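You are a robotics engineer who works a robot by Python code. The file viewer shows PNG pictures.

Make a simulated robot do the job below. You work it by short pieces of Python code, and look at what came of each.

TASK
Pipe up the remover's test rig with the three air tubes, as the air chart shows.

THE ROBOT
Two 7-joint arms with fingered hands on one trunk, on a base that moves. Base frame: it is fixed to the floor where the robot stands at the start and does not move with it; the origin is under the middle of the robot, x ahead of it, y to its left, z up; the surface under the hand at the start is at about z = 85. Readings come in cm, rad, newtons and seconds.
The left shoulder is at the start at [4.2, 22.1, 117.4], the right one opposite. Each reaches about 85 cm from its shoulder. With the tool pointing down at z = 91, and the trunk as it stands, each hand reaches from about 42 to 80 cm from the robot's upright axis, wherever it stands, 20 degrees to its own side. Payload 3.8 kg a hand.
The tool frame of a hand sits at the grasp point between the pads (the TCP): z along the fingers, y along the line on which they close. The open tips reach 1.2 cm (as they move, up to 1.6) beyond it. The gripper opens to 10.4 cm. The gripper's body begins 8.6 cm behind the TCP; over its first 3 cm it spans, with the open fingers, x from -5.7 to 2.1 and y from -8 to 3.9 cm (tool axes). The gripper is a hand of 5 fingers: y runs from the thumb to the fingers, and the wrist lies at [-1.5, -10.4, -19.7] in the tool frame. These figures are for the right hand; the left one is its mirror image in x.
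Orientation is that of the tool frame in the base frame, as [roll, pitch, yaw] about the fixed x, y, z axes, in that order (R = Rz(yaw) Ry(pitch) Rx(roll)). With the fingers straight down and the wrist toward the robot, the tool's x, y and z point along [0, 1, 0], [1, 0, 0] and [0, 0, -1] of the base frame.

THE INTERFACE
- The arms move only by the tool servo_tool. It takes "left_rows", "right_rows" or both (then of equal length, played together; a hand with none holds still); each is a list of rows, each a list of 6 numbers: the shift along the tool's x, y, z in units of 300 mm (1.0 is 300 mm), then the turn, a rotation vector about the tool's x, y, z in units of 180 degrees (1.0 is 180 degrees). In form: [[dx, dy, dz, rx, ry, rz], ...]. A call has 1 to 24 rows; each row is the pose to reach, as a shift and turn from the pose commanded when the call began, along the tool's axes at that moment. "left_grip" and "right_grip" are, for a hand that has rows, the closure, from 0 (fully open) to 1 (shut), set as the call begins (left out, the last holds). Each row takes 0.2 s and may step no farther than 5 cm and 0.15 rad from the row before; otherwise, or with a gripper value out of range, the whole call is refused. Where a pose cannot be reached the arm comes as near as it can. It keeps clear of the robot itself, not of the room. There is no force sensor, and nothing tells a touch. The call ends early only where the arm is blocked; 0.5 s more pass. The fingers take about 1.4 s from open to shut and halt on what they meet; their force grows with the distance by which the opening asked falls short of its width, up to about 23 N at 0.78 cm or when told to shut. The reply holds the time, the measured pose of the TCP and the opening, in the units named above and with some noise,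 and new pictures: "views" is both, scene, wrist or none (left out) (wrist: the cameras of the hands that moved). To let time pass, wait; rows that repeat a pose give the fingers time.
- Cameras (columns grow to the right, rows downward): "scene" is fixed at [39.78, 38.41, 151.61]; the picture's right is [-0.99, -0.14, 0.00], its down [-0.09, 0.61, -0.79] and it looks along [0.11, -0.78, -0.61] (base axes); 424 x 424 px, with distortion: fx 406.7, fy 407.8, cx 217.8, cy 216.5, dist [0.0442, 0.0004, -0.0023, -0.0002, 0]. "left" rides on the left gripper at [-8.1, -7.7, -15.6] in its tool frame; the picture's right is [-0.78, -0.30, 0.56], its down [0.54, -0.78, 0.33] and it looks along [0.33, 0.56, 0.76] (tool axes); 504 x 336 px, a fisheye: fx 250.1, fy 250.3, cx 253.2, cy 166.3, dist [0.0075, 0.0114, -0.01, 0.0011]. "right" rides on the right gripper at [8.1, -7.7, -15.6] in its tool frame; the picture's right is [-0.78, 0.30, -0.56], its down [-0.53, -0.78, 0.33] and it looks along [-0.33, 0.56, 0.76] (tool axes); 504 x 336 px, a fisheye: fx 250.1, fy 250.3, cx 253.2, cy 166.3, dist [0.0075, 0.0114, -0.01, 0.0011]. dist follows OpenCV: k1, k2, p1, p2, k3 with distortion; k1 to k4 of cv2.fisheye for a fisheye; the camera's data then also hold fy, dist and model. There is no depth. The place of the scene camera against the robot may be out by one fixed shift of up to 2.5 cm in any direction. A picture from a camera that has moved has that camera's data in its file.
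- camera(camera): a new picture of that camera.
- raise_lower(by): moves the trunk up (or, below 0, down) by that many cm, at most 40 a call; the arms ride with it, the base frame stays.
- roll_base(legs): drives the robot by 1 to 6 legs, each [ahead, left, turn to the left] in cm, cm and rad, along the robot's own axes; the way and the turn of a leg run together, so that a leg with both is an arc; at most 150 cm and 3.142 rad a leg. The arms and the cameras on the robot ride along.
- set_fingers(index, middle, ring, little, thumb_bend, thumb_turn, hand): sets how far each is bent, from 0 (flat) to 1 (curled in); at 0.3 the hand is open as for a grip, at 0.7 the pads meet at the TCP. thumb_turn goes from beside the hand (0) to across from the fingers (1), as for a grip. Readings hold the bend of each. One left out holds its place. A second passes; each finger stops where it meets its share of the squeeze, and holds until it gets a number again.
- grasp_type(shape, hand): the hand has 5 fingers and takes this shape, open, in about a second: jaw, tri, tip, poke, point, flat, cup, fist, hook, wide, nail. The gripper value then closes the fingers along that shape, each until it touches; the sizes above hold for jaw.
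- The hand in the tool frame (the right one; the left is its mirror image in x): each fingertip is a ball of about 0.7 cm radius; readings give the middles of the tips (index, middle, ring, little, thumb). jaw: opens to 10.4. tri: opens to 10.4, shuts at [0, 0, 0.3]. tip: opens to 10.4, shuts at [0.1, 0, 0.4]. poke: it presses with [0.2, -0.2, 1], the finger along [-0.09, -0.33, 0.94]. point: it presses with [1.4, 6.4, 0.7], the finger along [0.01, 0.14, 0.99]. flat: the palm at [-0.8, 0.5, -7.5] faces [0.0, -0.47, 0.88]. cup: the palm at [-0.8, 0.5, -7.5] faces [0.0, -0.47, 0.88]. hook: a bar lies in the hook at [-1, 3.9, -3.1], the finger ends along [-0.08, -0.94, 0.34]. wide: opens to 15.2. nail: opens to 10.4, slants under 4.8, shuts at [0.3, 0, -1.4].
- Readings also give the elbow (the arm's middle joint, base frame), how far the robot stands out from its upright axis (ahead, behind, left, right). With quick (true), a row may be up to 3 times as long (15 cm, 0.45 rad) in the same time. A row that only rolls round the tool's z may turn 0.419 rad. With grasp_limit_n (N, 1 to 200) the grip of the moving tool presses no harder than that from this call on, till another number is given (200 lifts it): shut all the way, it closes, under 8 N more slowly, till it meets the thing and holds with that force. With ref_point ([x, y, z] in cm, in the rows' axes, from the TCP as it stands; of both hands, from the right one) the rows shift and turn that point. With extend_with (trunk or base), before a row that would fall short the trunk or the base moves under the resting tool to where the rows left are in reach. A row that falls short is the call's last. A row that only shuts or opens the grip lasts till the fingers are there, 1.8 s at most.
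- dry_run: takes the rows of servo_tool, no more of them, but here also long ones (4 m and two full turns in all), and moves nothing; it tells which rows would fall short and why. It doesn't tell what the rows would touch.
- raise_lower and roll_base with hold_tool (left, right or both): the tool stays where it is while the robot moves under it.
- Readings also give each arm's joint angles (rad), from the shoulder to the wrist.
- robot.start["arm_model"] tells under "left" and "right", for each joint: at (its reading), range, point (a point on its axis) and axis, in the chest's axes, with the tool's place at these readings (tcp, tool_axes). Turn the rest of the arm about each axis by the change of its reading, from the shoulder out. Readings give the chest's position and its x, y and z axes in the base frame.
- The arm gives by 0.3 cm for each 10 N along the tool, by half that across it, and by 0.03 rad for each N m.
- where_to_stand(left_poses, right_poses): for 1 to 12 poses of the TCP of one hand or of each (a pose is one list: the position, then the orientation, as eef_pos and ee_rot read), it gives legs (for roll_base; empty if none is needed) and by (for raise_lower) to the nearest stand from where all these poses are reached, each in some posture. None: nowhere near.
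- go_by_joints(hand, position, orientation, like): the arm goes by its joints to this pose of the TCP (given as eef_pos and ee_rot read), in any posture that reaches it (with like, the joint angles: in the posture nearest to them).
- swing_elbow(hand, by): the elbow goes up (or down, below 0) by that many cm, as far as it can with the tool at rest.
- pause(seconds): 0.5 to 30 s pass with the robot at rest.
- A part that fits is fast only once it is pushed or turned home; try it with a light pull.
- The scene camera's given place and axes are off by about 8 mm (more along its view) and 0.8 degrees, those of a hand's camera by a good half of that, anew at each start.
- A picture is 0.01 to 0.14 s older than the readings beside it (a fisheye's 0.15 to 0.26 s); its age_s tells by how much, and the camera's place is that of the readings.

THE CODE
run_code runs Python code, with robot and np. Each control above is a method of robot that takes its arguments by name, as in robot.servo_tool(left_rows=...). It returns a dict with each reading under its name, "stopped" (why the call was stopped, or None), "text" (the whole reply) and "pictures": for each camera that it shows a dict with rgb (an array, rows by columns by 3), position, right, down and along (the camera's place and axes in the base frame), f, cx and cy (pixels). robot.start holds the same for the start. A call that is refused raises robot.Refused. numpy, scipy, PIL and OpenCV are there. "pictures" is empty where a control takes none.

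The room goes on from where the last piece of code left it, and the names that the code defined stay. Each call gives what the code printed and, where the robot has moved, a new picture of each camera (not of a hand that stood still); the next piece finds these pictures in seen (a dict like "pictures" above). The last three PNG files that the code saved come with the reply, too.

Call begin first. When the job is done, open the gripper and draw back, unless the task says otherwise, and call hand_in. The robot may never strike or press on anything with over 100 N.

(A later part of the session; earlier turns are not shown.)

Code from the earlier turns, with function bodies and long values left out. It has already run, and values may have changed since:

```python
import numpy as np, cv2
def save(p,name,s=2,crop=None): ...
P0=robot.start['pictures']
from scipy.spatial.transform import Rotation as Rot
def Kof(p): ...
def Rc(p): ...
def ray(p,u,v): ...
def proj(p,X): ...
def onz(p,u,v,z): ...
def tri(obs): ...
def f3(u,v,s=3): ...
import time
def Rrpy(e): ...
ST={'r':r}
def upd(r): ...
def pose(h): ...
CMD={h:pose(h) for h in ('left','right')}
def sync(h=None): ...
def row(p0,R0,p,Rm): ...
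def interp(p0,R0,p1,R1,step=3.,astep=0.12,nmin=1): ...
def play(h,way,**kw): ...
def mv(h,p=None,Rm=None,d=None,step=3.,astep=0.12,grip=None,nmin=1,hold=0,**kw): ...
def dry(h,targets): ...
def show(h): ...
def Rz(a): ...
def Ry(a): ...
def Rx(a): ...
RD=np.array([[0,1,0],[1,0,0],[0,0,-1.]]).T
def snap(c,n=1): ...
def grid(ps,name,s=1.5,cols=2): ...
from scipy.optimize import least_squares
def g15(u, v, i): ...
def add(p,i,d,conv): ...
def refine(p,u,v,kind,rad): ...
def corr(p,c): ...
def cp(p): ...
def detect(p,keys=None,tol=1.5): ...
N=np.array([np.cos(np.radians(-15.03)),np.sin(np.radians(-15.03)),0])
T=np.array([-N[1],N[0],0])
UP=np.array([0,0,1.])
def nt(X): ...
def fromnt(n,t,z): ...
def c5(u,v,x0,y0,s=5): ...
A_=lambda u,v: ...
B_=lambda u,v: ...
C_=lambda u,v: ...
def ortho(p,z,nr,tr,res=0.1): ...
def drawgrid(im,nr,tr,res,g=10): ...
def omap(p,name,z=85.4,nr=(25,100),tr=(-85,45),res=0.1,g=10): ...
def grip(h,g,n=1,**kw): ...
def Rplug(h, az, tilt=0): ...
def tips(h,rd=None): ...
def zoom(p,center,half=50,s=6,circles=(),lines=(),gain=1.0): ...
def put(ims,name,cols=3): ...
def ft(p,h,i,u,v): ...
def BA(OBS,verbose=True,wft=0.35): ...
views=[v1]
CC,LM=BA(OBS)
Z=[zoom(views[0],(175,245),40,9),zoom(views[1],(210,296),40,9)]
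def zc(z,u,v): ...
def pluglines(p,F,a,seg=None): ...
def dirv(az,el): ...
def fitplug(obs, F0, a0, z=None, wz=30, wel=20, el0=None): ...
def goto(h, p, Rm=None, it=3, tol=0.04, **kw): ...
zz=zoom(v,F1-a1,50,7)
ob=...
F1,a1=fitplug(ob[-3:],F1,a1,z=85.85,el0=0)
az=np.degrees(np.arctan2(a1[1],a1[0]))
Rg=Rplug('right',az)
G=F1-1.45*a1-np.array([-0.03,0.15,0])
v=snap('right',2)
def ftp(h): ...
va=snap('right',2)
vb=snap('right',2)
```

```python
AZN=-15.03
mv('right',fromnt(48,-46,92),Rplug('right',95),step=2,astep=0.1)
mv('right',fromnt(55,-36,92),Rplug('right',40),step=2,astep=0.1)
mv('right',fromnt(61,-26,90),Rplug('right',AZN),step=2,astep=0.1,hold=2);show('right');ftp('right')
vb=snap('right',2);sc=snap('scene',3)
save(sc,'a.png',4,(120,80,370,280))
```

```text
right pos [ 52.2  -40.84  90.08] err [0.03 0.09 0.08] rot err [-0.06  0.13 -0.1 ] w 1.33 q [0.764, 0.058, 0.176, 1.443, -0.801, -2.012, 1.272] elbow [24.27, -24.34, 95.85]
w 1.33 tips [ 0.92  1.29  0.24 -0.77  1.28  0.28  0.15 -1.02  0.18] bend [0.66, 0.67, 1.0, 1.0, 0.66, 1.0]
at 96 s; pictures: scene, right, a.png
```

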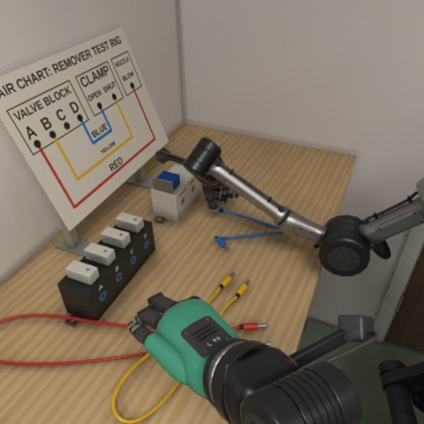

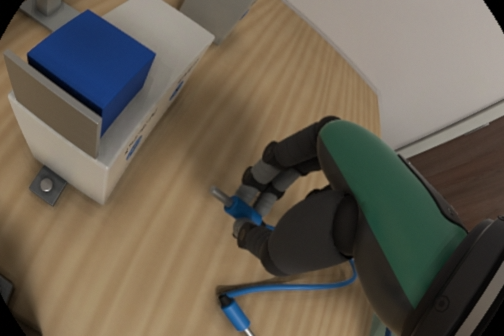

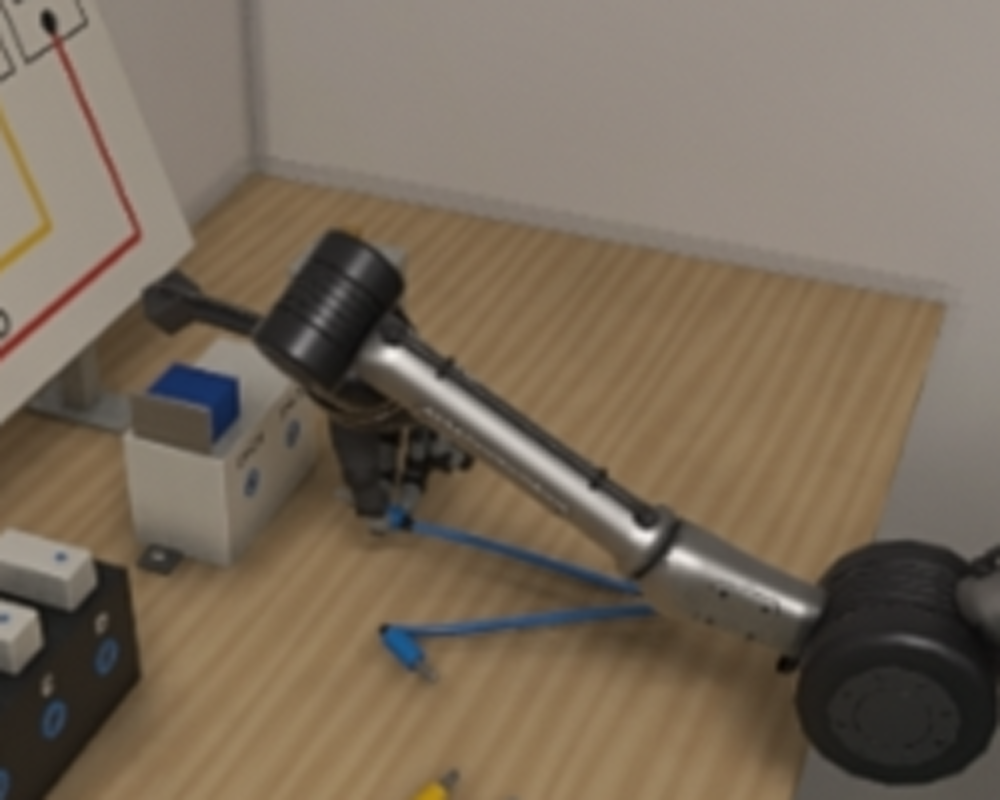

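```python
AM=robot.start['arm_model']
def chest(rd=None):
    rd=rd or ST['r'];return np.array(rd['chest position']),np.array(rd['chest axes']).T
def rodr(a,t):
    K=np.array([[0,-a[2],a[1]],[a[2],0,-a[0]],[-a[1],a[0],0]]);return np.eye(3)+np.sin(t)*K+(1-np.cos(t))*K@K
def fk(h,q,ch=None):
    m=AM[h];c,Rch=ch or chest();Rm=Rch.copy();t=c.copy();pts=[];ax=[]
    for i in range(7):
        P=np.array(m['point'][i]);a=np.array(m['axis'][i]);a=a/np.linalg.norm(a);pts.append(Rm@P+t);ax.append(Rm@a)
        Ri=rodr(a,q[i]-m['at'][i]);t=t+Rm@(P-Ri@P);Rm=Rm@Ri
    return Rm@np.array(m['tcp'])+t,Rm@np.array(m['tool_axes']).T,np.array(pts),np.array(ax)
def ik(h,p,Rm,q0=None,ch=None,n=80):
    q=np.array(q0 if q0 is not None else ST['r'][h+'_joint angles'],float);rg=np.array(AM[h]['range']);mid=rg.mean(1);half=(rg[:,1]-rg[:,0])/2
    for i in range(n):
        P,Rr_,pts,ax=fk(h,q,ch);e=np.r_[(p-P)/30,Rot.from_matrix(Rm@Rr_.T).as_rotvec()]
        J=np.vstack([np.cross(ax,P-pts).T/30,ax.T]);Ji=J.T@np.linalg.inv(J@J.T+1e-3*np.eye(6))
        dq=Ji@e+(np.eye(7)-Ji@J)@(-0.15*((q-mid)/half)**5*(i<n-10))
        q=np.clip(q+dq*min(1,0.3/max(1e-9,np.abs(dq).max())),rg[:,0],rg[:,1])
    return q,np.linalg.norm(e[:3])*30+np.linalg.norm(e[3:])*30,np.minimum(q-rg[:,0],rg[:,1]-q).min(),pts
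for h in ['left','right']:
    P,Rr_,pts,ax=fk(h,ST['r'][h+'_joint angles']);print(P,pose(h)[0],nt(pts[[1,3,5]]))
def Rins(h,roll): return rodr(N,np.radians(roll if h=='right' else -roll))@Rplug(h,AZN)
for h in ['right','left']:
  for k in ['A','B','D','OPEN','SHUT','BLOW']:
    for roll in [0,35]:
        q,e,mg,pts=ik(h,LM[k]-1.4*N,Rins(h,roll));print(h,k,roll,'err %.1f margin %.2f'%(e,mg),q,nt(pts[3]))
print(ST['r']['trunk travel left (down, up)'],ST['r']['stands out'])
```

```text
[ 48.1   11.66 107.92] [ 47.91  11.74 107.8 ] [[ -1.54  22.43 117.42]
 [  4.07  50.69 111.79]
 [ 29.77  33.3  122.82]]
[ 52.24 -40.94  90.12] [ 52.2  -40.84  90.08] [[  9.93 -20.28 117.43]
 [ 29.79 -17.24  96.02]
 [ 59.64 -15.47 109.8 ]]
right A 0 err 9.7 margin 0.02 [ 1.39 -0.38  0.19  0.33 -0.79 -1.91  2.05] [ 34.37  -4.04 116.76]
right A 35 err 1.3 margin 0.19 [ 1.42 -0.21  0.32  0.33 -0.39 -1.64  1.94] [ 37.07  -9.1  117.09]
right B 0 err 6.0 margin 0.09 [ 1.38 -0.31  0.17  0.33 -0.8  -1.88  1.98] [ 35.46  -5.82 116.42]
right B 35 err 0.0 margin 0.26 [ 1.3  -0.14  0.18  0.57 -0.26 -1.75  1.84] [ 36.03  -9.72 109.13]
right D 0 err 0.0 margin 0.18 [ 1.44 -0.13  0.19  0.21 -0.82 -1.76  1.88] [ 36.93  -9.55 113.25]
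right D 35 err 0.0 margin 0.16 [ 1.17 -0.13  0.49  0.89 -0.54 -1.84  1.53] [ 35.08 -11.1  105.4 ]
right OPEN 0 err 0.0 margin 0.32 [ 1.13 -0.08  0.55  0.92 -1.16 -1.69  1.32] [ 34.99 -12.81 104.09]
right OPEN 35 err 0.0 margin 0.29 [ 1.31  0.    1.02  0.91 -0.96 -1.72  1.08] [ 37.4  -15.58 108.21]
right SHUT 0 err 0.0 margin 0.39 [ 1.13 -0.    0.63  0.93 -1.16 -1.62  1.23] [ 35.53 -15.18 103.99]
right SHUT 35 err 0.0 margin 0.31 [ 1.33  0.16  1.02  0.79 -0.92 -1.69  1.03] [ 38.04 -20.05 108.99]
right BLOW 0 err 0.0 margin 0.55 [ 1.2   0.41  0.55  0.62 -0.91 -1.46  1.17] [ 36.77 -26.68 107.41]
right BLOW 35 err 3.8 margin 0.37 [ 1.24  0.69  0.39  0.46 -0.11 -1.64  1.04] [ 35.49 -34.53 115.11]
left A 0 err 20.9 margin 0.00 [ 1.48 -0.4  -1.03  0.13  0.24 -1.7   1.96] [ 26.94  19.13 111.1 ]
left A 35 err 8.7 margin 0.19 [ 1.44 -0.21 -1.03  0.48  0.86 -1.52  1.94] [ 27.26  17.41 114.76]
left B 0 err 26.3 margin 0.00 [ 1.48 -0.4  -1.05  0.15  0.27 -1.74  2.03] [ 26.86  18.87 110.92]
left B 35 err 15.6 margin 0.00 [ 1.55 -0.4  -0.93  0.03  0.74 -1.46  1.86] [ 27.28  19.26 112.85]
left D 0 err 27.0 margin 0.00 [ 1.48 -0.4  -1.18  0.19  0.45 -1.72  2.18] [ 26.39  15.5  111.64]
left D 35 err 29.5 margin 0.00 [ 1.55 -0.4  -0.94  0.03  0.71 -1.48  2.03] [ 27.2   18.81 112.69]
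left OPEN 0 err 74.2 margin 0.00 [ 1.4  -0.32 -1.06  0.33  0.29 -2.01  2.43] [ 26.82  15.76 113.8 ]
left OPEN 35 err 54.7 margin 0.00 [ 1.52 -0.4  -0.98  0.06  0.68 -1.53  2.31] [ 27.05  18.38 112.16]
left SHUT 0 err 82.0 margin 0.00 [ 1.4  -0.32 -1.07  0.33  0.3  -2.01  2.5 ] [ 26.78  15.74 113.58]
left SHUT 35 err 63.3 margin 0.00 [ 1.51 -0.4  -1.    0.08  0.67 -1.55  2.4 ] [ 26.99  18.33 111.85]
left BLOW 0 err 103.9 margin 0.00 [ 1.38 -0.32 -1.09  0.33  0.32 -2.01  2.69] [ 26.69  15.69 113.  ]
left BLOW 35 err 87.6 margin 0.00 [ 1.48 -0.4  -1.04  0.11  0.66 -1.62  2.65] [ 26.82  18.12 111.19]
[-25.0, 20.6] [59.0, 31.6, 55.6, 46.0]
at 96 s; pictures: none, as the robot has not moved
```

```python
tg=[(fromnt(38,28,108),Rz(-45)@Ry(20)@RD),(fromnt(24,30,100),Rz(-75)@Ry(10)@RD)]
print(dry('left',tg))
mv('left',*tg[0],hold=2);show('left');v=snap('left');save(v,'a.png',2)
```

```text
every row is in reach
left fingertips at the last pose, as now bent (base frame): [[31.8, 17.1, 98.7], [33.5, 17.5, 98.6], [35.2, 17.8, 98.9], [36.7, 18.1, 100.9], [29.5, 28.4, 100.8]]
left pos [ 43.88  17.04 107.94] err [-0.08 -0.15 -0.06] rot err [-0.22  0.1  -0.14] w 10.34 q [1.468, 0.878, -0.934, 1.915, 1.536, -1.766, 0.19] elbow [24.74, 42.91, 114.64]
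at 98 s; pictures: scene, left, a.png
```

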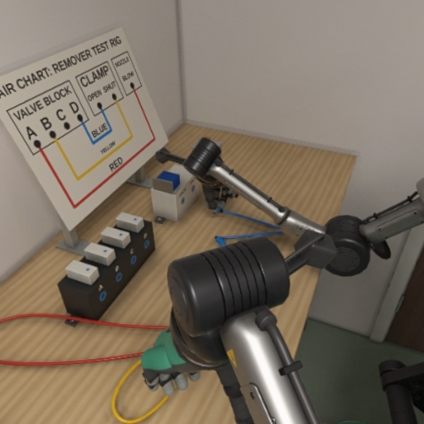

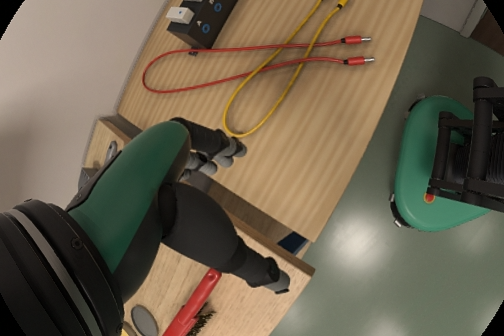

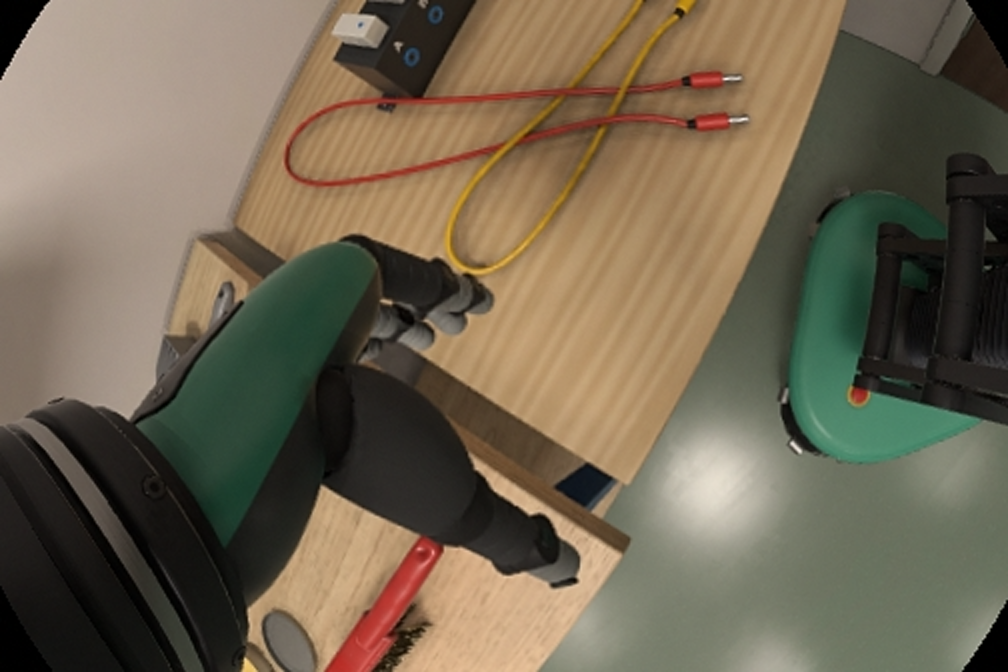

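```python
q=cp(v)
for uv,z in [((795,440),5),((828,205),5),((800,300),20),((865,300),35),((865,300),50),((950,280),60),((950,280),75),((845,35),0),((935,75),0),((628,485),85.1),((628,543),90),((628,543),92)]:
    X=onz(q,uv[0]/2,uv[1]/2,z);print(uv,z,X,nt(X))
tg=[(fromnt(22,36,104),Rz(-75)@Ry(0)@RD),(fromnt(20,36,84),Rz(-65)@Ry(-10)@RD)]
print(dry('left',tg))
for p,Rm in tg:
    qq,e,mg,pts=ik('left',p,Rm);print(e,mg,qq,nt(pts[[3,5]]))
```

```text
(795, 440) 5 [14.25 27.84  5.  ] [ 6.54 30.58  5.  ]
(828, 205) 5 [ 16.97 -27.76   5.  ] [ 23.59 -22.41   5.  ]
(800, 300) 20 [22.55 -1.73 20.  ] [22.23  4.17 20.  ]
(865, 300) 35 [12.56 -2.25 35.  ] [12.71  1.09 35.  ]
(865, 300) 50 [16.51  0.27 50.  ] [15.88  4.54 50.  ]
(950, 280) 60 [ 7.19 -3.35 60.  ] [ 7.82 -1.37 60.  ]
(950, 280) 75 [13.89  0.38 75.  ] [13.31  3.97 75.  ]
(845, 35) 0 [ 12.95 -81.71  -0.  ] [ 33.7  -75.56  -0.  ]
(935, 75) 0 [-14.26 -75.12  -0.  ] [  5.71 -76.25  -0.  ]
(628, 485) 85.1 [41.16 24.95 85.1 ] [33.28 34.77 85.1 ]
(628, 543) 90 [39.33 27.85 90.  ] [30.77 37.1  90.  ]
(628, 543) 92 [39.17 27.01 92.  ] [30.82 36.24 92.  ]
every row is in reach
left fingertips at the last pose, as now bent (base frame): [[30.6, 24.1, 84.7], [32.1, 24.7, 84.6], [33.7, 25.4, 85.0], [34.8, 26.6, 86.8], [26.2, 34.8, 82.8]]
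2.6998279728668706e-14 0.22190828655318162 [ 1.47  1.87 -1.17  2.29  2.25 -1.26 -0.92] [[-14.49  48.7  119.82]
 [ 18.08  45.79 123.73]]
2.1969083387571406e-14 0.2801956780644477 [ 1.32  1.91 -1.82  2.23  2.29 -0.62 -1.48] [[-15.47  48.24 119.24]
 [ 12.34  47.47 101.61]]
at 98 s; pictures: scene
```

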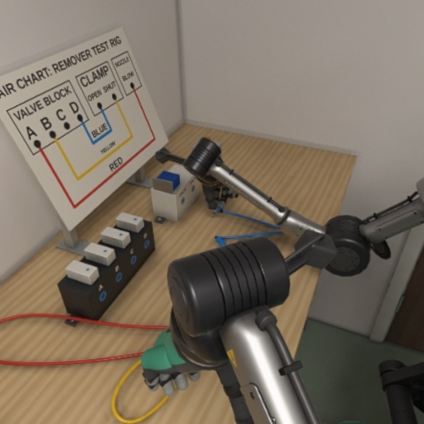

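```python
c0,Rch0=chest()
def chest_at(n,t,dz=0,hd=AZN): return (fromnt(n,t,c0[2]+dz),Rz(hd)@Rch0)
qr=ST['r']['right_joint angles']
for tb in [-10,0,12]:
  for k in ['A','B','D','OPEN','SHUT','BLOW']:
    s=''
    for roll in [0,30]:
        q,e,mg,pts=ik('right',LM[k]-1.4*N,Rins('right',roll),q0=[1.0,0.5,0.5,1.2,-0.6,-1.6,1.2],ch=chest_at(9,tb));s+=' | r%d e%.1f m%.2f %s el %s'%(roll,e,mg,q,nt(pts[3]).round())
    print(tb,k,s)
```

```text
-10 A  | r0 e39.0 m0.00 [ 1.26 -0.4  -0.18  0.43 -0.58 -2.01  2.24] el [ 40. -20. 114.] | r30 e22.8 m0.00 [ 1.33 -0.4  -0.32  0.42  0.03 -1.74  2.24] el [ 40. -20. 115.]
-10 B  | r0 e32.3 m0.00 [ 1.31 -0.4  -0.11  0.36 -0.6  -2.01  2.19] el [ 40. -21. 115.] | r30 e14.5 m0.00 [ 1.38 -0.4  -0.43  0.38  0.18 -1.72  2.18] el [ 39. -20. 116.]
-10 D  | r0 e15.8 m0.00 [ 1.34 -0.4  -0.24  0.33 -0.48 -1.93  2.05] el [ 40. -20. 116.] | r30 e0.0 m0.16 [ 1.26 -0.11 -0.78  0.8   0.57 -1.85  2.18] el [ 40. -27. 108.]
-10 OPEN  | r0 e0.0 m0.02 [ 0.99 -0.27 -0.13  0.98 -0.76 -1.98  1.58] el [ 36. -24. 102.] | r30 e0.7 m0.00 [ 0.96 -0.13  0.01  1.17 -0.24 -2.01  1.56] el [ 37. -28. 100.]
-10 SHUT  | r0 e0.0 m0.09 [ 0.94 -0.24  0.01  1.1  -0.87 -1.92  1.43] el [ 36. -25. 100.] | r30 e0.0 m0.03 [ 0.97 -0.16  0.25  1.19 -0.45 -1.98  1.34] el [ 37. -28. 101.]
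-10 BLOW  | r0 e0.0 m0.31 [ 0.97 -0.09  0.34  1.14 -0.95 -1.7   1.13] el [ 37. -31. 100.] | r30 e0.0 m0.25 [ 1.2  -0.05  0.78  0.98 -0.82 -1.75  0.94] el [ 40. -33. 106.]
0 A  | r0 e25.4 m0.00 [ 1.33 -0.4  -0.12  0.33 -0.59 -1.98  2.13] el [ 40. -10. 116.] | r30 e0.0 m0.03 [ 1.44 -0.37 -0.78  0.34  0.57 -1.68  2.16] el [ 39. -10. 113.]
0 B  | r0 e17.0 m0.00 [ 1.34 -0.4  -0.21  0.33 -0.51 -1.94  2.06] el [ 40. -10. 116.] | r30 e0.0 m0.18 [ 1.28 -0.13 -0.8   0.76  0.59 -1.83  2.19] el [ 40. -16. 108.]
0 D  | r0 e0.6 m0.00 [ 1.16 -0.29 -0.42  0.71 -0.39 -2.01  1.87] el [ 38. -13. 106.] | r30 e0.0 m0.00 [ 1.04 -0.05 -0.37  1.08  0.16 -2.    1.9 ] el [ 38. -20. 102.]
0 OPEN  | r0 e0.0 m0.14 [ 0.93 -0.21  0.09  1.14 -0.91 -1.87  1.34] el [ 36. -16. 100.] | r30 e0.0 m0.08 [ 1.01 -0.17  0.4   1.18 -0.58 -1.93  1.2 ] el [ 37. -18. 102.]
0 SHUT  | r0 e0.0 m0.21 [ 0.93 -0.16  0.21  1.17 -0.94 -1.79  1.23] el [ 36. -18. 100.] | r30 e0.0 m0.16 [ 1.1  -0.15  0.62  1.12 -0.73 -1.85  1.05] el [ 39. -19. 103.]
0 BLOW  | r0 e0.0 m0.45 [ 1.05  0.08  0.46  0.98 -0.91 -1.56  1.04] el [ 38. -26. 102.] | r30 e0.0 m0.38 [ 1.33  0.31  0.65  0.53 -0.62 -1.63  0.97] el [ 39. -33. 110.]
12 A  | r0 e0.0 m0.03 [ 1.36 -0.37 -0.62  0.37 -0.09 -1.92  2.03] el [ 39.   2. 111.] | r30 e0.0 m0.06 [ 1.12 -0.04 -0.57  0.99  0.36 -1.95  2.05] el [ 39.  -7. 104.]
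12 B  | r0 e0.7 m0.00 [ 1.12 -0.28 -0.35  0.76 -0.48 -2.01  1.81] el [ 38.  -1. 105.] | r30 e0.3 m0.00 [ 1.02 -0.05 -0.31  1.1   0.1  -2.01  1.85] el [ 38.  -8. 102.]
12 D  | r0 e0.0 m0.07 [ 0.95 -0.25 -0.03  1.07 -0.84 -1.94  1.47] el [ 36.  -3. 101.] | r30 e0.0 m0.01 [ 0.96 -0.15  0.17  1.19 -0.39 -1.99  1.4 ] el [ 37.  -6. 101.]
12 OPEN  | r0 e0.0 m0.30 [ 0.96 -0.1   0.32  1.15 -0.95 -1.71  1.14] el [ 37.  -8. 100.] | r30 e0.0 m0.24 [ 1.19 -0.07  0.77  1.01 -0.82 -1.77  0.94] el [ 40. -10. 105.]
12 SHUT  | r0 e0.0 m0.38 [ 1.   -0.02  0.41  1.08 -0.94 -1.63  1.08] el [ 37. -11. 101.] | r30 e0.0 m0.30 [ 1.26  0.09  0.79  0.82 -0.79 -1.71  0.92] el [ 40. -15. 107.]
12 BLOW  | r0 e0.0 m0.35 [ 1.32  0.43  0.28  0.39 -0.69 -1.32  1.13] el [ 38. -23. 111.] | r30 e6.6 m0.00 [ 1.54  0.63  0.3   0.03 -0.28 -1.4   0.91] el [ 36. -27. 112.]
at 98 s; pictures: none, as the robot has not moved
```

```python
for dz in [10,18]:
 for tb in [0,12]:
  for k in ['A','B','D','OPEN','BLOW']:
    s=''
    for roll in [0,30]:
        q,e,mg,pts=ik('right',LM[k]-1.4*N,Rins('right',roll),q0=[1.0,0.5,0.5,1.2,-0.6,-1.6,1.2],ch=chest_at(10,tb,dz));s+=' | r%d e%.1f m%.2f %s el %s'%(roll,e,mg,q,nt(pts[3]).round())
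    print(dz,tb,k,s)
```

```text
10 0 A  | r0 e25.8 m0.00 [ 1.15 -0.4  -0.16  0.34 -0.63 -1.85  2.21] el [ 40. -10. 121.] | r30 e1.7 m0.00 [ 1.38 -0.4  -0.51  0.04  0.25 -1.39  2.11] el [ 39.  -9. 119.]
10 0 B  | r0 e17.2 m0.00 [ 1.16 -0.4  -0.19  0.33 -0.6  -1.8   2.14] el [ 40. -10. 121.] | r30 e0.0 m0.22 [ 1.12 -0.18 -0.73  0.66  0.41 -1.65  2.14] el [ 39. -15. 114.]
10 0 D  | r0 e0.0 m0.12 [ 1.11 -0.28 -0.54  0.51 -0.26 -1.81  2.03] el [ 38. -13. 114.] | r30 e0.0 m0.21 [ 0.91 -0.02 -0.43  1.01  0.17 -1.79  1.93] el [ 37. -20. 109.]
10 0 OPEN  | r0 e0.0 m0.25 [ 0.8  -0.11 -0.04  1.04 -0.72 -1.76  1.54] el [ 35. -19. 107.] | r30 e0.0 m0.22 [ 0.82 -0.01  0.17  1.11 -0.24 -1.79  1.39] el [ 35. -22. 107.]
10 0 BLOW  | r0 e0.0 m0.56 [ 0.91  0.15  0.33  0.86 -0.74 -1.43  1.23] el [ 36. -28. 109.] | r30 e0.0 m0.26 [ 1.25  0.39  0.54  0.3  -0.44 -1.39  1.06] el [ 39. -34. 119.]
10 12 A  | r0 e6.5 m0.00 [ 1.17 -0.4  -0.35  0.33 -0.44 -1.76  2.07] el [ 40.   2. 121.] | r30 e0.0 m0.25 [ 0.98 -0.06 -0.56  0.91  0.27 -1.75  2.03] el [ 38.  -7. 110.]
10 12 B  | r0 e0.0 m0.15 [ 1.06 -0.25 -0.51  0.59 -0.31 -1.83  1.99] el [ 38.  -1. 113.] | r30 e0.0 m0.21 [ 0.89 -0.02 -0.39  1.03  0.15 -1.8   1.89] el [ 36.  -9. 109.]
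10 12 D  | r0 e0.0 m0.19 [ 0.84 -0.15 -0.17  0.96 -0.64 -1.81  1.68] el [ 35.  -5. 108.] | r30 e0.0 m0.19 [ 0.81 -0.   -0.03  1.12 -0.11 -1.82  1.57] el [ 35. -10. 107.]
10 12 OPEN  | r0 e0.0 m0.40 [ 0.81 -0.    0.19  1.05 -0.76 -1.6   1.34] el [ 35. -11. 107.] | r30 e0.0 m0.35 [ 0.96  0.06  0.52  0.93 -0.46 -1.66  1.1 ] el [ 37. -13. 110.]
10 12 BLOW  | r0 e1.4 m0.03 [ 1.31  0.46  0.26  0.07 -0.72 -1.06  1.32] el [ 38. -23. 116.] | r30 e7.6 m0.00 [ 1.35  0.62  0.39  0.03 -0.24 -1.25  0.92] el [ 36. -27. 118.]
18 0 A  | r0 e26.1 m0.00 [ 1.03 -0.4  -0.11  0.33 -0.72 -1.75  2.26] el [ 39. -10. 126.] | r30 e8.1 m0.00 [ 1.07 -0.4  -0.1   0.33 -0.28 -1.41  2.08] el [ 39. -10. 127.]
18 0 B  | r0 e17.4 m0.00 [ 1.03 -0.4  -0.11  0.33 -0.72 -1.69  2.19] el [ 39. -10. 126.] | r30 e1.1 m0.05 [ 1.08 -0.36 -0.22  0.33 -0.12 -1.39  2.02] el [ 40. -11. 127.]
18 0 D  | r0 e2.8 m0.03 [ 1.14 -0.38 -0.2   0.16 -0.6  -1.53  2.12] el [ 36. -12. 120.] | r30 e0.0 m0.33 [ 0.89 -0.08 -0.4   0.75  0.11 -1.55  1.9 ] el [ 36. -19. 117.]
18 0 OPEN  | r0 e0.0 m0.34 [ 0.83 -0.06 -0.14  0.76 -0.59 -1.58  1.74] el [ 35. -20. 115.] | r30 e0.0 m0.44 [ 0.8   0.04  0.1   0.89 -0.16 -1.56  1.47] el [ 35. -23. 115.]
18 0 BLOW  | r0 e0.0 m0.42 [ 0.99  0.22  0.24  0.46 -0.71 -1.21  1.46] el [ 38. -29. 119.] | r30 e3.2 m0.30 [ 1.09  0.36  0.52  0.33 -0.33 -1.28  1.07] el [ 38. -36. 127.]
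18 12 A  | r0 e7.1 m0.00 [ 1.04 -0.4  -0.11  0.33 -0.72 -1.63  2.11] el [ 39.   2. 126.] | r30 e0.0 m0.25 [ 0.97 -0.15 -0.48  0.61  0.16 -1.5   1.98] el [ 37.  -4. 119.]
18 12 B  | r0 e2.2 m0.04 [ 1.15 -0.36 -0.2   0.14 -0.59 -1.51  2.11] el [ 37.  -0. 120.] | r30 e0.0 m0.34 [ 0.88 -0.06 -0.37  0.78  0.1  -1.56  1.88] el [ 36.  -7. 116.]
18 12 D  | r0 e0.0 m0.28 [ 0.9  -0.12 -0.27  0.64 -0.51 -1.61  1.87] el [ 36.  -6. 117.] | r30 e0.0 m0.42 [ 0.79  0.02 -0.08  0.9  -0.06 -1.59  1.62] el [ 35. -10. 115.]
18 12 OPEN  | r0 e0.0 m0.46 [ 0.82  0.06  0.1   0.77 -0.67 -1.43  1.54] el [ 35. -12. 115.] | r30 e0.0 m0.55 [ 0.95  0.14  0.44  0.64 -0.35 -1.42  1.21] el [ 37. -16. 118.]
18 12 BLOW  | r0 e4.9 m0.11 [ 1.13  0.44  0.34  0.15 -0.73 -0.97  1.36] el [ 36. -22. 120.] | r30 e10.4 m0.00 [ 1.21  0.6   0.48  0.03 -0.23 -1.13  0.92] el [ 35. -26. 123.]
at 98 s; pictures: none, as the robot has not moved
```

```python
mv('right',fromnt(59,-26,91))
r=upd(robot.raise_lower(by=12,hold_tool='right'));print(r['text'][:200]);show('right');print(chest())
r=upd(robot.roll_base(legs=[[0,0,-0.26]],hold_tool='right'));print(r['robot x, y, heading']);show('right')
r=upd(robot.roll_base(legs=[[8.5,0,0]],hold_tool='right'));print(r['text']);show('right')
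```

```text
time: 101.2
left_eef_pos: [43.76, 17.14, 119.88]
left_ee_rot: [-2.794, 0.004, 0.783]
left_grip_width: 10.34
left_shape: jaw
left_bend: [0.3, 0.3, 0.3, 0.3, 0.3, 0.97]
left_fingertips: [[-0.58, 5.8, 0.
right pos [ 50.29 -40.24  90.78] err [ 0.05  0.17 -0.22] rot err [-0.06  0.13 -0.04] w 1.3 q [0.597, -0.047, 0.298, 1.23, -0.86, -1.726, 1.442] elbow [19.9, -21.64, 106.83]
(array([ -2.33,  -0.06, 130.  ]), array([[ 1.  ,  0.  ,  0.02],
       [ 0.  ,  1.  ,  0.  ],
       [-0.02,  0.  ,  1.  ]]))
[-0.21, 0.14, -0.265]
right pos [ 49.94 -40.61  91.04] err [-0.3  -0.2   0.04] rot err [ 0.12  0.09 -0.38] w 1.3 q [0.841, -0.19, 0.155, 0.801, -0.887, -1.618, 1.566] elbow [19.34, -22.97, 112.25]
time: 106.1
left_eef_pos: [55.02, 2.65, 119.9]
left_ee_rot: [-2.793, 0.005, 0.516]
left_grip_width: 10.34
left_shape: jaw
left_bend: [0.3, 0.3, 0.3, 0.3, 0.3, 0.97]
left_fingertips: [[-0.58, 5.8, 0.3], [1.1, 5.93, 0.4], [2.89, 6.04, 0.01], [4.29, 5.72, -1.9], [-0.02, -5.89, 0.11]]
left_joint angles: [1.23, 0.737, -0.75, 1.81, 1.375, -1.88, 0.11]
left_elbow: [42.11, 30.36, 123.61]
right_eef_pos: [49.73, -40.66, 90.95]
right_ee_rot: [-3.14, 0.002, -0.27]
right_grip_width: 1.29
right_shape: tri
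right_bend: [0.67, 0.67, 1.0, 1.0, 0.66, 1.0]
right_fingertips: [[0.92, 1.29, 0.24], [-0.83, 1.21, 0.32], [-2.47, -0.42, -6.48], [-3.65, -0.46, -6.97], [0.12, -0.99, 0.09]]
right_joint angles: [0.468, -0.255, 0.093, 1.388, -0.932, -1.742, 1.389]
right_elbow: [19.85, -21.01, 105.62]
trunk travel left (down, up): [-37.0, 8.7]
robot x, y, heading: [8.05, -2.09, -0.264]
stands out: [53.3, 39.3, 48.2, 32.4]
chest position: [5.87, -1.53, 130.05]
chest axes: [[0.964, -0.2652, -0.0218], [0.2652, 0.9642, 0.0], [0.0211, -0.0058, 0.9998]]
right pos [ 49.73 -40.66  90.95] err [-0.51 -0.25 -0.05] rot err [ 0.12  0.09 -0.44] w 1.29 q [0.468, -0.255, 0.093, 1.388, -0.932, -1.742, 1.389] elbow [19.85, -21.01, 105.62]
at 106 s; pictures: scene, right, left
```

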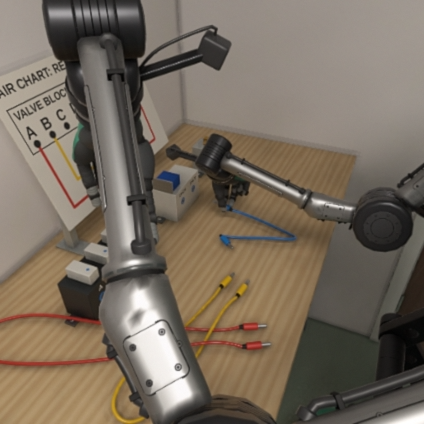

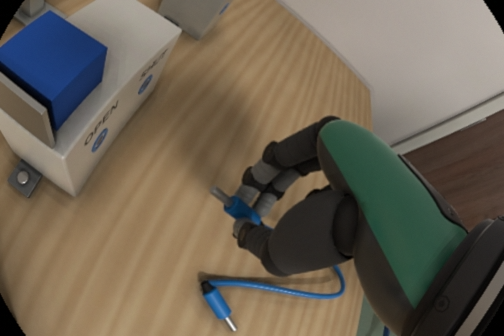

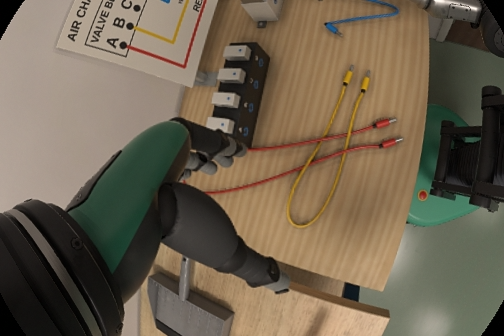

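```python
sync()
CAMT={}
for h in ['left','right']:
    p=snap(h);P,Rt=pose(h);q=cp(p);CAMT[h]=((q['position']-P)@Rt,Rt.T@Rc(q))
print(CAMT)
def spheres(h,p,Rm,pts):
    sx=1 if h=='right' else -1
    loc=np.array([[0,0,-1,2.8],[-1.5,0,-5.5,5.5],[-1.5,-3,-11,5.5],[-1.5,-7,-15.5,5],[-1.5,-10.4,-19.7,5.5],[8.1,-7.7,-15.6,3.5]]);loc[:,0]*=sx
    out=[np.r_[p+Rm@l[:3],l[3]] for l in loc]
    for s in np.linspace(0.15,0.85,5): out.append(np.r_[pts[5]*(1-s)+pts[3]*s,4.5])
    out.append(np.r_[pts[3],6.5])
    for s in [0.3,0.6]: out.append(np.r_[pts[3]*(1-s)+pts[1]*s,6])
    return np.array(out)
def envclear(S_):
    c=nt(S_[:,:3]);r_=S_[:,3];n,t,z=c.T
    def box(lo,hi): return np.linalg.norm(np.maximum(np.maximum(np.array(lo)-c,c-np.array(hi)),0),axis=1)-r_
    d=[box([33,-75,0],[95,35,87]),box([69,-54,0],[80,12,98]),box([30,36,0],[95,150,98]),t+74-r_,((80+(z-98)*0.45)-n)*0.9-r_]
    return np.min(d)
def mutual(S1,S2): return (np.linalg.norm(S1[:,None,:3]-S2[None,:,:3],axis=2)-S1[:,None,3]-S2[None,:,3]).min()
def lookpose(h,campos,target,uv,roll):
    ct,Rct=CAMT[h];p0=dict(position=np.zeros(3),right=np.array([1.,0,0]),down=np.array([0,1.,0]),along=np.array([0,0,1.]),f=250.1,fy=250.3,cx=253.2,cy=166.3,dist=P0['left']['dist'],model='fisheye')
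    dt=Rct@ray(p0,*uv);dw=(target-campos)/np.linalg.norm(target-campos)
    def fr(d,u): e=np.cross(u,d);e/=np.linalg.norm(e);return np.array([d,e,np.cross(d,e)]).T
    Rm=rodr(dw,roll)@fr(dw,UP)@fr(dt,np.array([0,0,-1.])).T
    return campos-Rm@ct,Rm
def findview(h,target,other,side=1,azr=(35,65),elr=(10,45),dr=(17,30),n=400,seed=0,wel=0.15):
    rng=np.random.default_rng(seed);best=[]
    for i in range(n*10):
        az=np.radians(rng.uniform(*azr));el=np.radians(rng.uniform(*elr));d=rng.uniform(*dr)
        cam=target+d*(np.cos(el)*(-N*np.cos(az)+side*T*np.sin(az))+np.sin(el)*UP)
        uv=(rng.uniform(290,440),rng.uniform(45,220))
        if h=='right': uv=(504-uv[0],uv[1])
        p,Rm=lookpose(h,cam,target,uv,rng.uniform(-1.0,1.0))
        S_=spheres(h,p,Rm,np.zeros((7,3)))[:6]
        if envclear(S_)<2 or mutual(S_,other)<3: continue
        q,e,mg,pts=ik(h,p,Rm,n=30)
        n-=1
        if n<0: break
        if e>0.2 or mg<0.12: continue
        S_=spheres(h,p,Rm,pts);mc=mutual(S_,other)
        if envclear(S_)<2 or mc<3: continue
        best.append((d+wel*np.degrees(el)-min(mc,7)*0.5,p,Rm,np.degrees([az,el]),d,uv,mg,mc,q))
    best.sort(key=lambda b:b[0])
    for b in best[:4]: print('score %.1f'%b[0],'tcp',nt(b[1]),'az,el',b[3],'d %.1f'%b[4],np.round(b[5]),'mg %.2f clear %.1f'%b[6:8],b[8])
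    return best
def armS(h,p,Rm):
    q,e,mg,pts=ik(h,p,Rm);print('ik',h,'%.2f %.2f'%(e,mg),q);return spheres(h,p,Rm,pts)
Ri=Rins('right',25)
oth=np.vstack([armS('right',LM['OPEN']-1.4*N,Ri),armS('right',LM['OPEN']-7*N,Ri)])
t0=time.time();best=findview('left',LM['OPEN'],oth);print(time.time()-t0)
```

```text
{'left': (array([ -8.12,  -8.24, -15.59]), array([[-0.78,  0.54,  0.33],
       [-0.3 , -0.78,  0.55],
       [ 0.56,  0.33,  0.76]])), 'right': (array([  7.73,  -6.67, -14.9 ]), array([[-0.78, -0.53, -0.34],
       [ 0.29, -0.78,  0.55],
       [-0.56,  0.33,  0.76]]))}
ik right 0.00 0.38 [ 0.92 -0.02  0.16  0.7  -0.35 -1.57  1.47]
ik right 0.00 0.25 [ 0.64 -0.01  0.09  1.17 -0.28 -1.76  1.44]
score 29.8 tcp [ 64.03 -17.35  97.07] az,el [40.91 10.31] d 30.0 [330. 214.] mg 0.62 clear 3.4 [ 0.91  0.21 -1.46  1.11  0.76  0.38 -0.27]
score 30.7 tcp [ 73.64 -16.15 102.31] az,el [55.79 31.51] d 27.8 [407. 204.] mg 0.28 clear 3.5 [ 0.85 -0.12 -0.59  0.73  1.91 -0.5  -1.83]
score 31.5 tcp [ 69.28 -12.15 102.74] az,el [37.15 30.08] d 29.4 [420. 159.] mg 0.52 clear 4.9 [ 0.63  0.11 -0.91  1.4  -0.4  -0.4   0.57]
score 31.6 tcp [ 73.73 -13.54 102.49] az,el [55.76 33.15] d 29.5 [414. 206.] mg 0.57 clear 5.9 [ 1.25  0.17 -1.72  0.92  1.15  0.3   0.15]
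2.14817214012146
at 106 s; pictures: none, as the robot has not moved
```

```python
from scipy.optimize import minimize
def findview(h,target,other,side=1,azr=(35,65),elr=(8,40),n=3000,seed=0,wel=0.15,clear=3.0,show_=3):
    rng=np.random.default_rng(seed);q0=np.array(ST['r'][h+'_joint angles'])
    lo=np.array([azr[0],elr[0],15,285,35,-1.6]);hi=np.array([azr[1],elr[1],34,440,250,1.6])
    def build(x):
        az,el=np.radians(x[:2]);cam=target+x[2]*(np.cos(el)*(-N*np.cos(az)+side*T*np.sin(az))+np.sin(el)*UP)
        uv=(x[3] if h=='left' else 504-x[3],x[4]);return lookpose(h,cam,target,uv,x[5])
    def cost(x):
        if x[4]>150 and x[3]<310: return 1e3,None
        p,Rm=build(x);S_=spheres(h,p,Rm,np.zeros((7,3)))[:6]
        if envclear(S_)<2 or mutual(S_,other)<clear: return 1e3,None
        q,e,mg,pts=ik(h,p,Rm,q0,n=30)
        if e>0.2 or mg<0.2: return 1e3,None
        S_=spheres(h,p,Rm,pts);mc=mutual(S_,other)
        if envclear(S_)<2 or mc<clear: return 1e3,None
        return x[2]+wel*x[1]-min(mc,6)*0.5,(p,Rm,x,mg,mc,q)
    c=sorted([cost(rng.uniform(lo,hi)) for i in range(n)],key=lambda b:b[0])[:show_];out=[]
    for s,b in c:
        if b is None: continue
        for i in range(250):
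            s2,b2=cost(np.clip(b[2]+rng.normal(size=6)*(hi-lo)*0.06,lo,hi))
            if s2<s: s,b=s2,b2
        out.append((s,*b))
    out.sort(key=lambda b:b[0])
    for b in out: print('score %.1f'%b[0],'tcp',nt(b[1]),'x',b[3],'mg %.2f clear %.1f'%b[4:6],b[6],'toolz',nt(b[2][:,2]))
    return out
t0=time.time();best=findview('left',LM['OPEN'],oth);print(time.time()-t0)
def pathcheck(h,way,other=None):
    q=np.array(ST['r'][h+'_joint angles']);o='left' if h=='right' else 'right'
    if other is None:
        P,Ro,pts,_=fk(o,ST['r'][o+'_joint angles']);other=spheres(o,P,Ro,pts)
    p0,R0=CMD[h];out=[]
    for p1,R1 in way:
        for p,Rm in interp(p0,R0,np.array(p1,float),R1,4,0.2):
            q,e,mg,pts=ik(h,p,Rm,q,n=20);S_=spheres(h,p,Rm,pts);out.append((e,mg,envclear(S_),mutual(S_,other)))
        p0,R0=np.array(p1,float),R1
    out=np.array(out);print('path: ikerr %.2f margin %.2f env %.1f mutual %.1f'%(out[:,0].max(),*out[:,1:].min(0)))
```

```text
score 21.6 tcp [ 77.07 -15.   103.94] x [ 61.6   16.48  20.7  437.58  35.     1.6 ] mg 0.20 clear 3.1 [ 0.82 -0.2  -0.64  0.61 -0.25  0.45 -0.42] toolz [ 0.96 -0.23 -0.17]
score 21.8 tcp [ 75.5  -13.29 103.77] x [ 59.14  13.23  21.94 440.    43.     1.6 ] mg 0.22 clear 4.3 [ 0.68 -0.18 -0.53  0.78 -0.38  0.45 -0.38] toolz [ 0.96 -0.23 -0.14]
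score 23.0 tcp [ 72.41 -10.69 103.71] x [ 54.15  10.22  24.49 440.    50.9    1.6 ] mg 0.20 clear 6.3 [ 0.45 -0.2  -0.37  1.05 -0.65  0.43 -0.28] toolz [ 0.98 -0.17 -0.11]
6.6868226528167725
at 106 s; pictures: none, as the robot has not moved
```

```python
upd(robot.grasp_type(shape='tri',hand='left'));grip('left',0.8)
b=best[2];pl_,Rl_=b[1]-2*N,b[2];print(nt(Rl_.T))
mv('right',LM['OPEN']-7*N+0.5*UP,Ri,step=2,hold=1);show('right')
way=[(fromnt(58,6,112),Rl_),(pl_,Rl_)]
pathcheck('left',way);print(dry('left',way))
```

```text
[[ 0.19  0.6   0.78]
 [-0.07 -0.78  0.62]
 [ 0.98 -0.17 -0.11]]
right pos [ 54.36 -41.41  90.14] err [-0.02  0.08  0.02] rot err [ 0.05 -0.07 -0.04] w 1.27 q [0.649, -0.07, 0.171, 1.183, -0.372, -1.759, 1.389] elbow [22.78, -27.51, 108.53]
path: ikerr 0.00 margin 0.13 env 2.8 mutual 6.9
every row is in reach
left fingertips at the last pose, as now bent (base frame): [[64.7, -30.5, 104.2], [65.3, -29.6, 105.6], [61.2, -24.4, 105.9], [61.1, -23.5, 106.7], [65.9, -27.3, 102.6]]
at 111 s; pictures: scene, right, left
```

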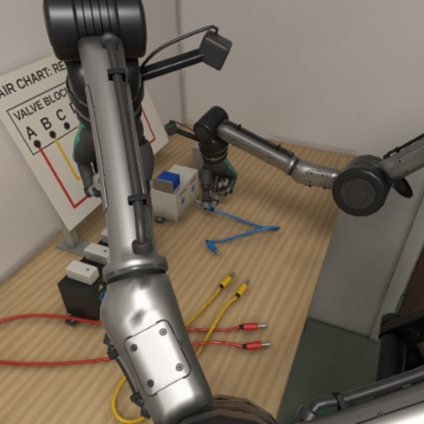

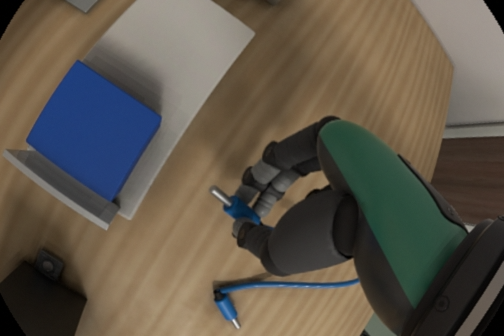

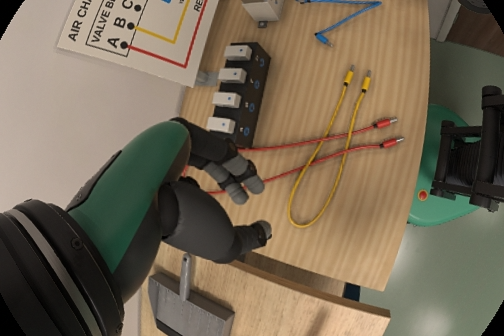

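```python
for p,Rm in way: mv('left',p,Rm,step=2.5,astep=0.1)
upd(robot.pause(seconds=0.5));show('left');ftp('right')
vl=snap('left',3);vr=snap('right',3)
print([(k,np.round(np.array([u,w])-proj(cp(vl),LM[k]),1)) for k,_,u,w in detect(vl,['C','D','OPEN','SHUT','BLOW'],5)])
Z=[zoom(vl,LM['OPEN']-4*N,50,7),zoom(vr,(240,215),50,7)];put(Z,'a.png')
```

```text
left pos [ 65.18 -28.36 103.66] err [-0.04  0.23 -0.05] rot err [-0.16  0.06 -0.05] w 2.04 q [0.377, -0.161, -0.414, 1.162, -0.63, 0.391, -0.279] elbow [25.89, 9.63, 103.91]
w 1.24 tips [ 0.92  1.29  0.24 -0.83  1.21  0.32  0.03 -0.96  0.17] bend [0.66, 0.68, 1.0, 1.0, 0.66, 1.0]
[('D', array([2.5, 1.8])), ('OPEN', array([2. , 1.4])), ('SHUT', array([1.1, 1.9]))]
at 118 s; pictures: scene, left, a.png
```

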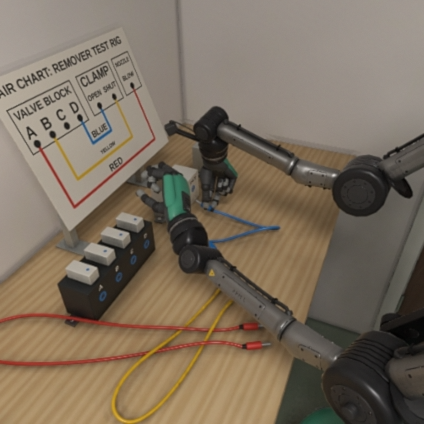

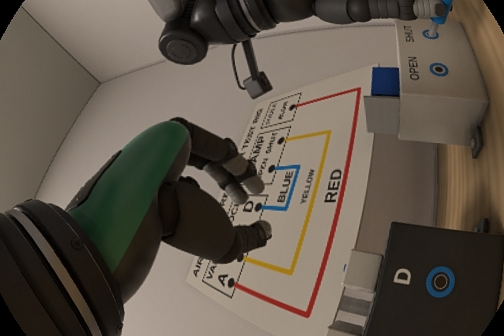

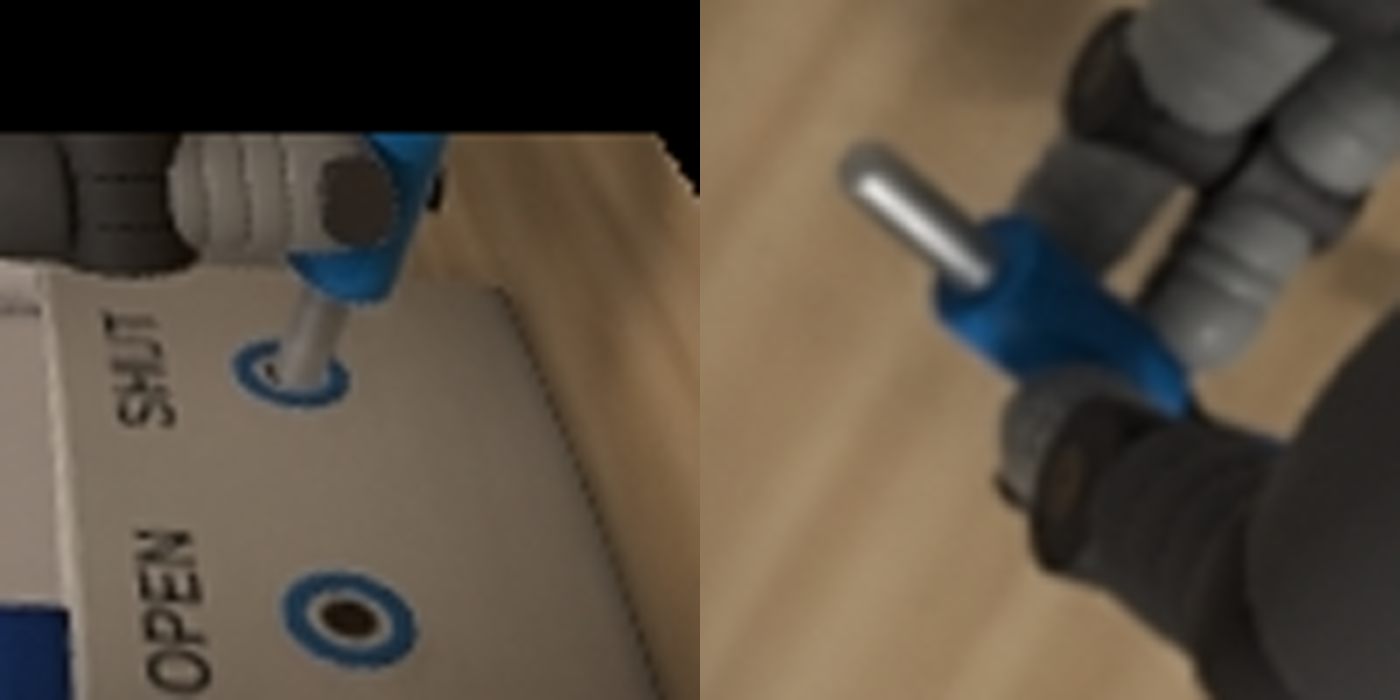

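```python
def register(p,keys=None,tol=5,verbose=True):
    q=cp(p);obs=detect(p,keys,tol)
    if len(obs)<2: print('few marks',len(obs));q['done']=1;return q
    X=np.array([LM[o[0]] for o in obs]);uv=np.array([o[2:] for o in obs])
    def res(x): return np.r_[(np.atleast_2d(proj(corr(q,x),X))-uv).ravel(),x[:3]/0.25*0.2,x[3:]/0.004*0.2]
    s=least_squares(res,np.zeros(6),loss='cauchy',f_scale=0.4,x_scale='jac');q2=corr(q,s.x);q2['done']=1
    if verbose: print('reg',p['cam'],{o[0]:tuple(np.round(e,1).tolist()) for o,e in zip(obs,s.fun[:-6].reshape(-1,2))},'shift nt',nt(q2['position']-q['position']),'rot',np.degrees(s.x[3:]))
    return q2
P,Rl=CMD['left'];cam=P+Rl@CAMT['left'][0];Rl2=Rz(-14)@Rl
P2=cam-Rl2@CAMT['left'][0]+2.5*T
pathcheck('left',[(P2,Rl2)],oth)
```

```text
path: ikerr 0.00 margin 0.35 env 3.0 mutual 6.3
at 118 s; pictures: none, as the robot has not moved
```

```python
mv('left',P2,Rl2,step=2,astep=0.08,hold=2);ftp('right')
vl=snap('left',3);vr=snap('right',3)
ql=register(vl,['D','OPEN','SHUT','BLOW','cBL','cS','cO','cA'])
Z=[zoom(ql,LM['OPEN']-6*N,35,10),zoom(vr,(235,207),35,10)];put(Z,'a.png')
```

```text
w 1.24 tips [ 0.92  1.29  0.24 -0.83  1.21  0.32 -0.06 -0.92  0.08] bend [0.66, 0.67, 1.0, 1.0, 0.66, 1.0]
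reg left {'D': (0.0, 0.0), 'OPEN': (-0.1, -0.0), 'SHUT': (0.4, -1.0), 'BLOW': (-0.7, 0.4), 'cBL': (-0.2, -0.0), 'cS': (0.1, 0.1), 'cO': (0.0, 0.0), 'cA': (-0.0, -0.1)} shift nt [ 0.05 -0.13  0.15] rot [-0.21 -0.28  0.09]
at 119 s; pictures: scene, left, a.png
```

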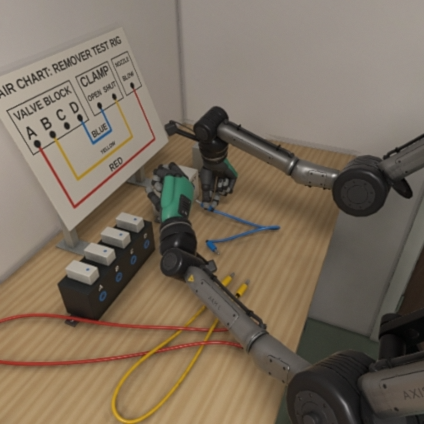

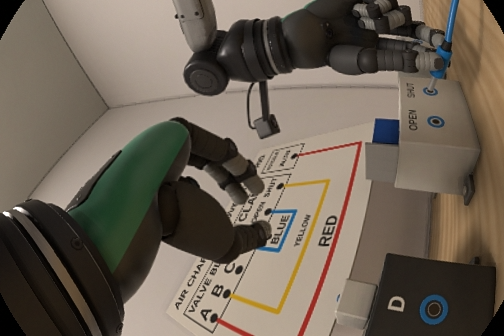

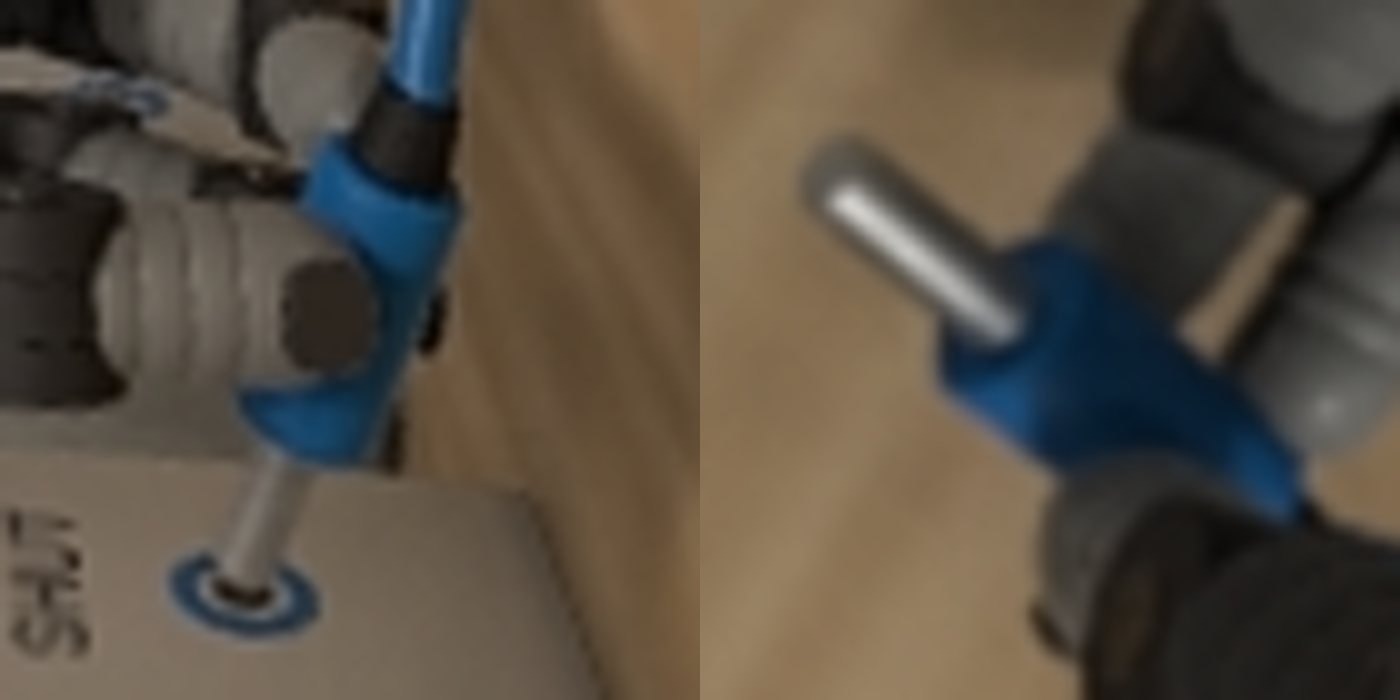

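```python
F,a=fitplug([(ql,1.5,*zc(Z[0],249,566)),(ql,0,*zc(Z[0],303,428)),(ql,-3.4,*zc(Z[0],420,92)),(vr,1.5,*zc(Z[1],843-700,178)),(vr,0,*zc(Z[1],1005-700,316))],LM['OPEN']-5*N,N)
P,Rt=pose('right');print('in tool',(F-P)@Rt,a@Rt,'a nt',nt(a))
put([zoom(ql,LM['OPEN']-6*N,35,10,lines=pluglines(ql,F,a)),zoom(vr,(235,207),35,10,lines=pluglines(vr,F,a))],'a.png')
```

```text
F [ 56.07 -42.18  90.04] nt [ 65.09 -26.19  90.04] az,el [-20.23  14.63] res [ 0.28 -1.57 -0.14 -0.59 -0.52  0.69  0.04  1.24 -1.21 -1.21]
in tool [ 1.84  0.32 -0.05] [ 0.96 -0.03 -0.27] a nt [ 0.96 -0.09  0.25]
at 119 s; pictures: a.png
```

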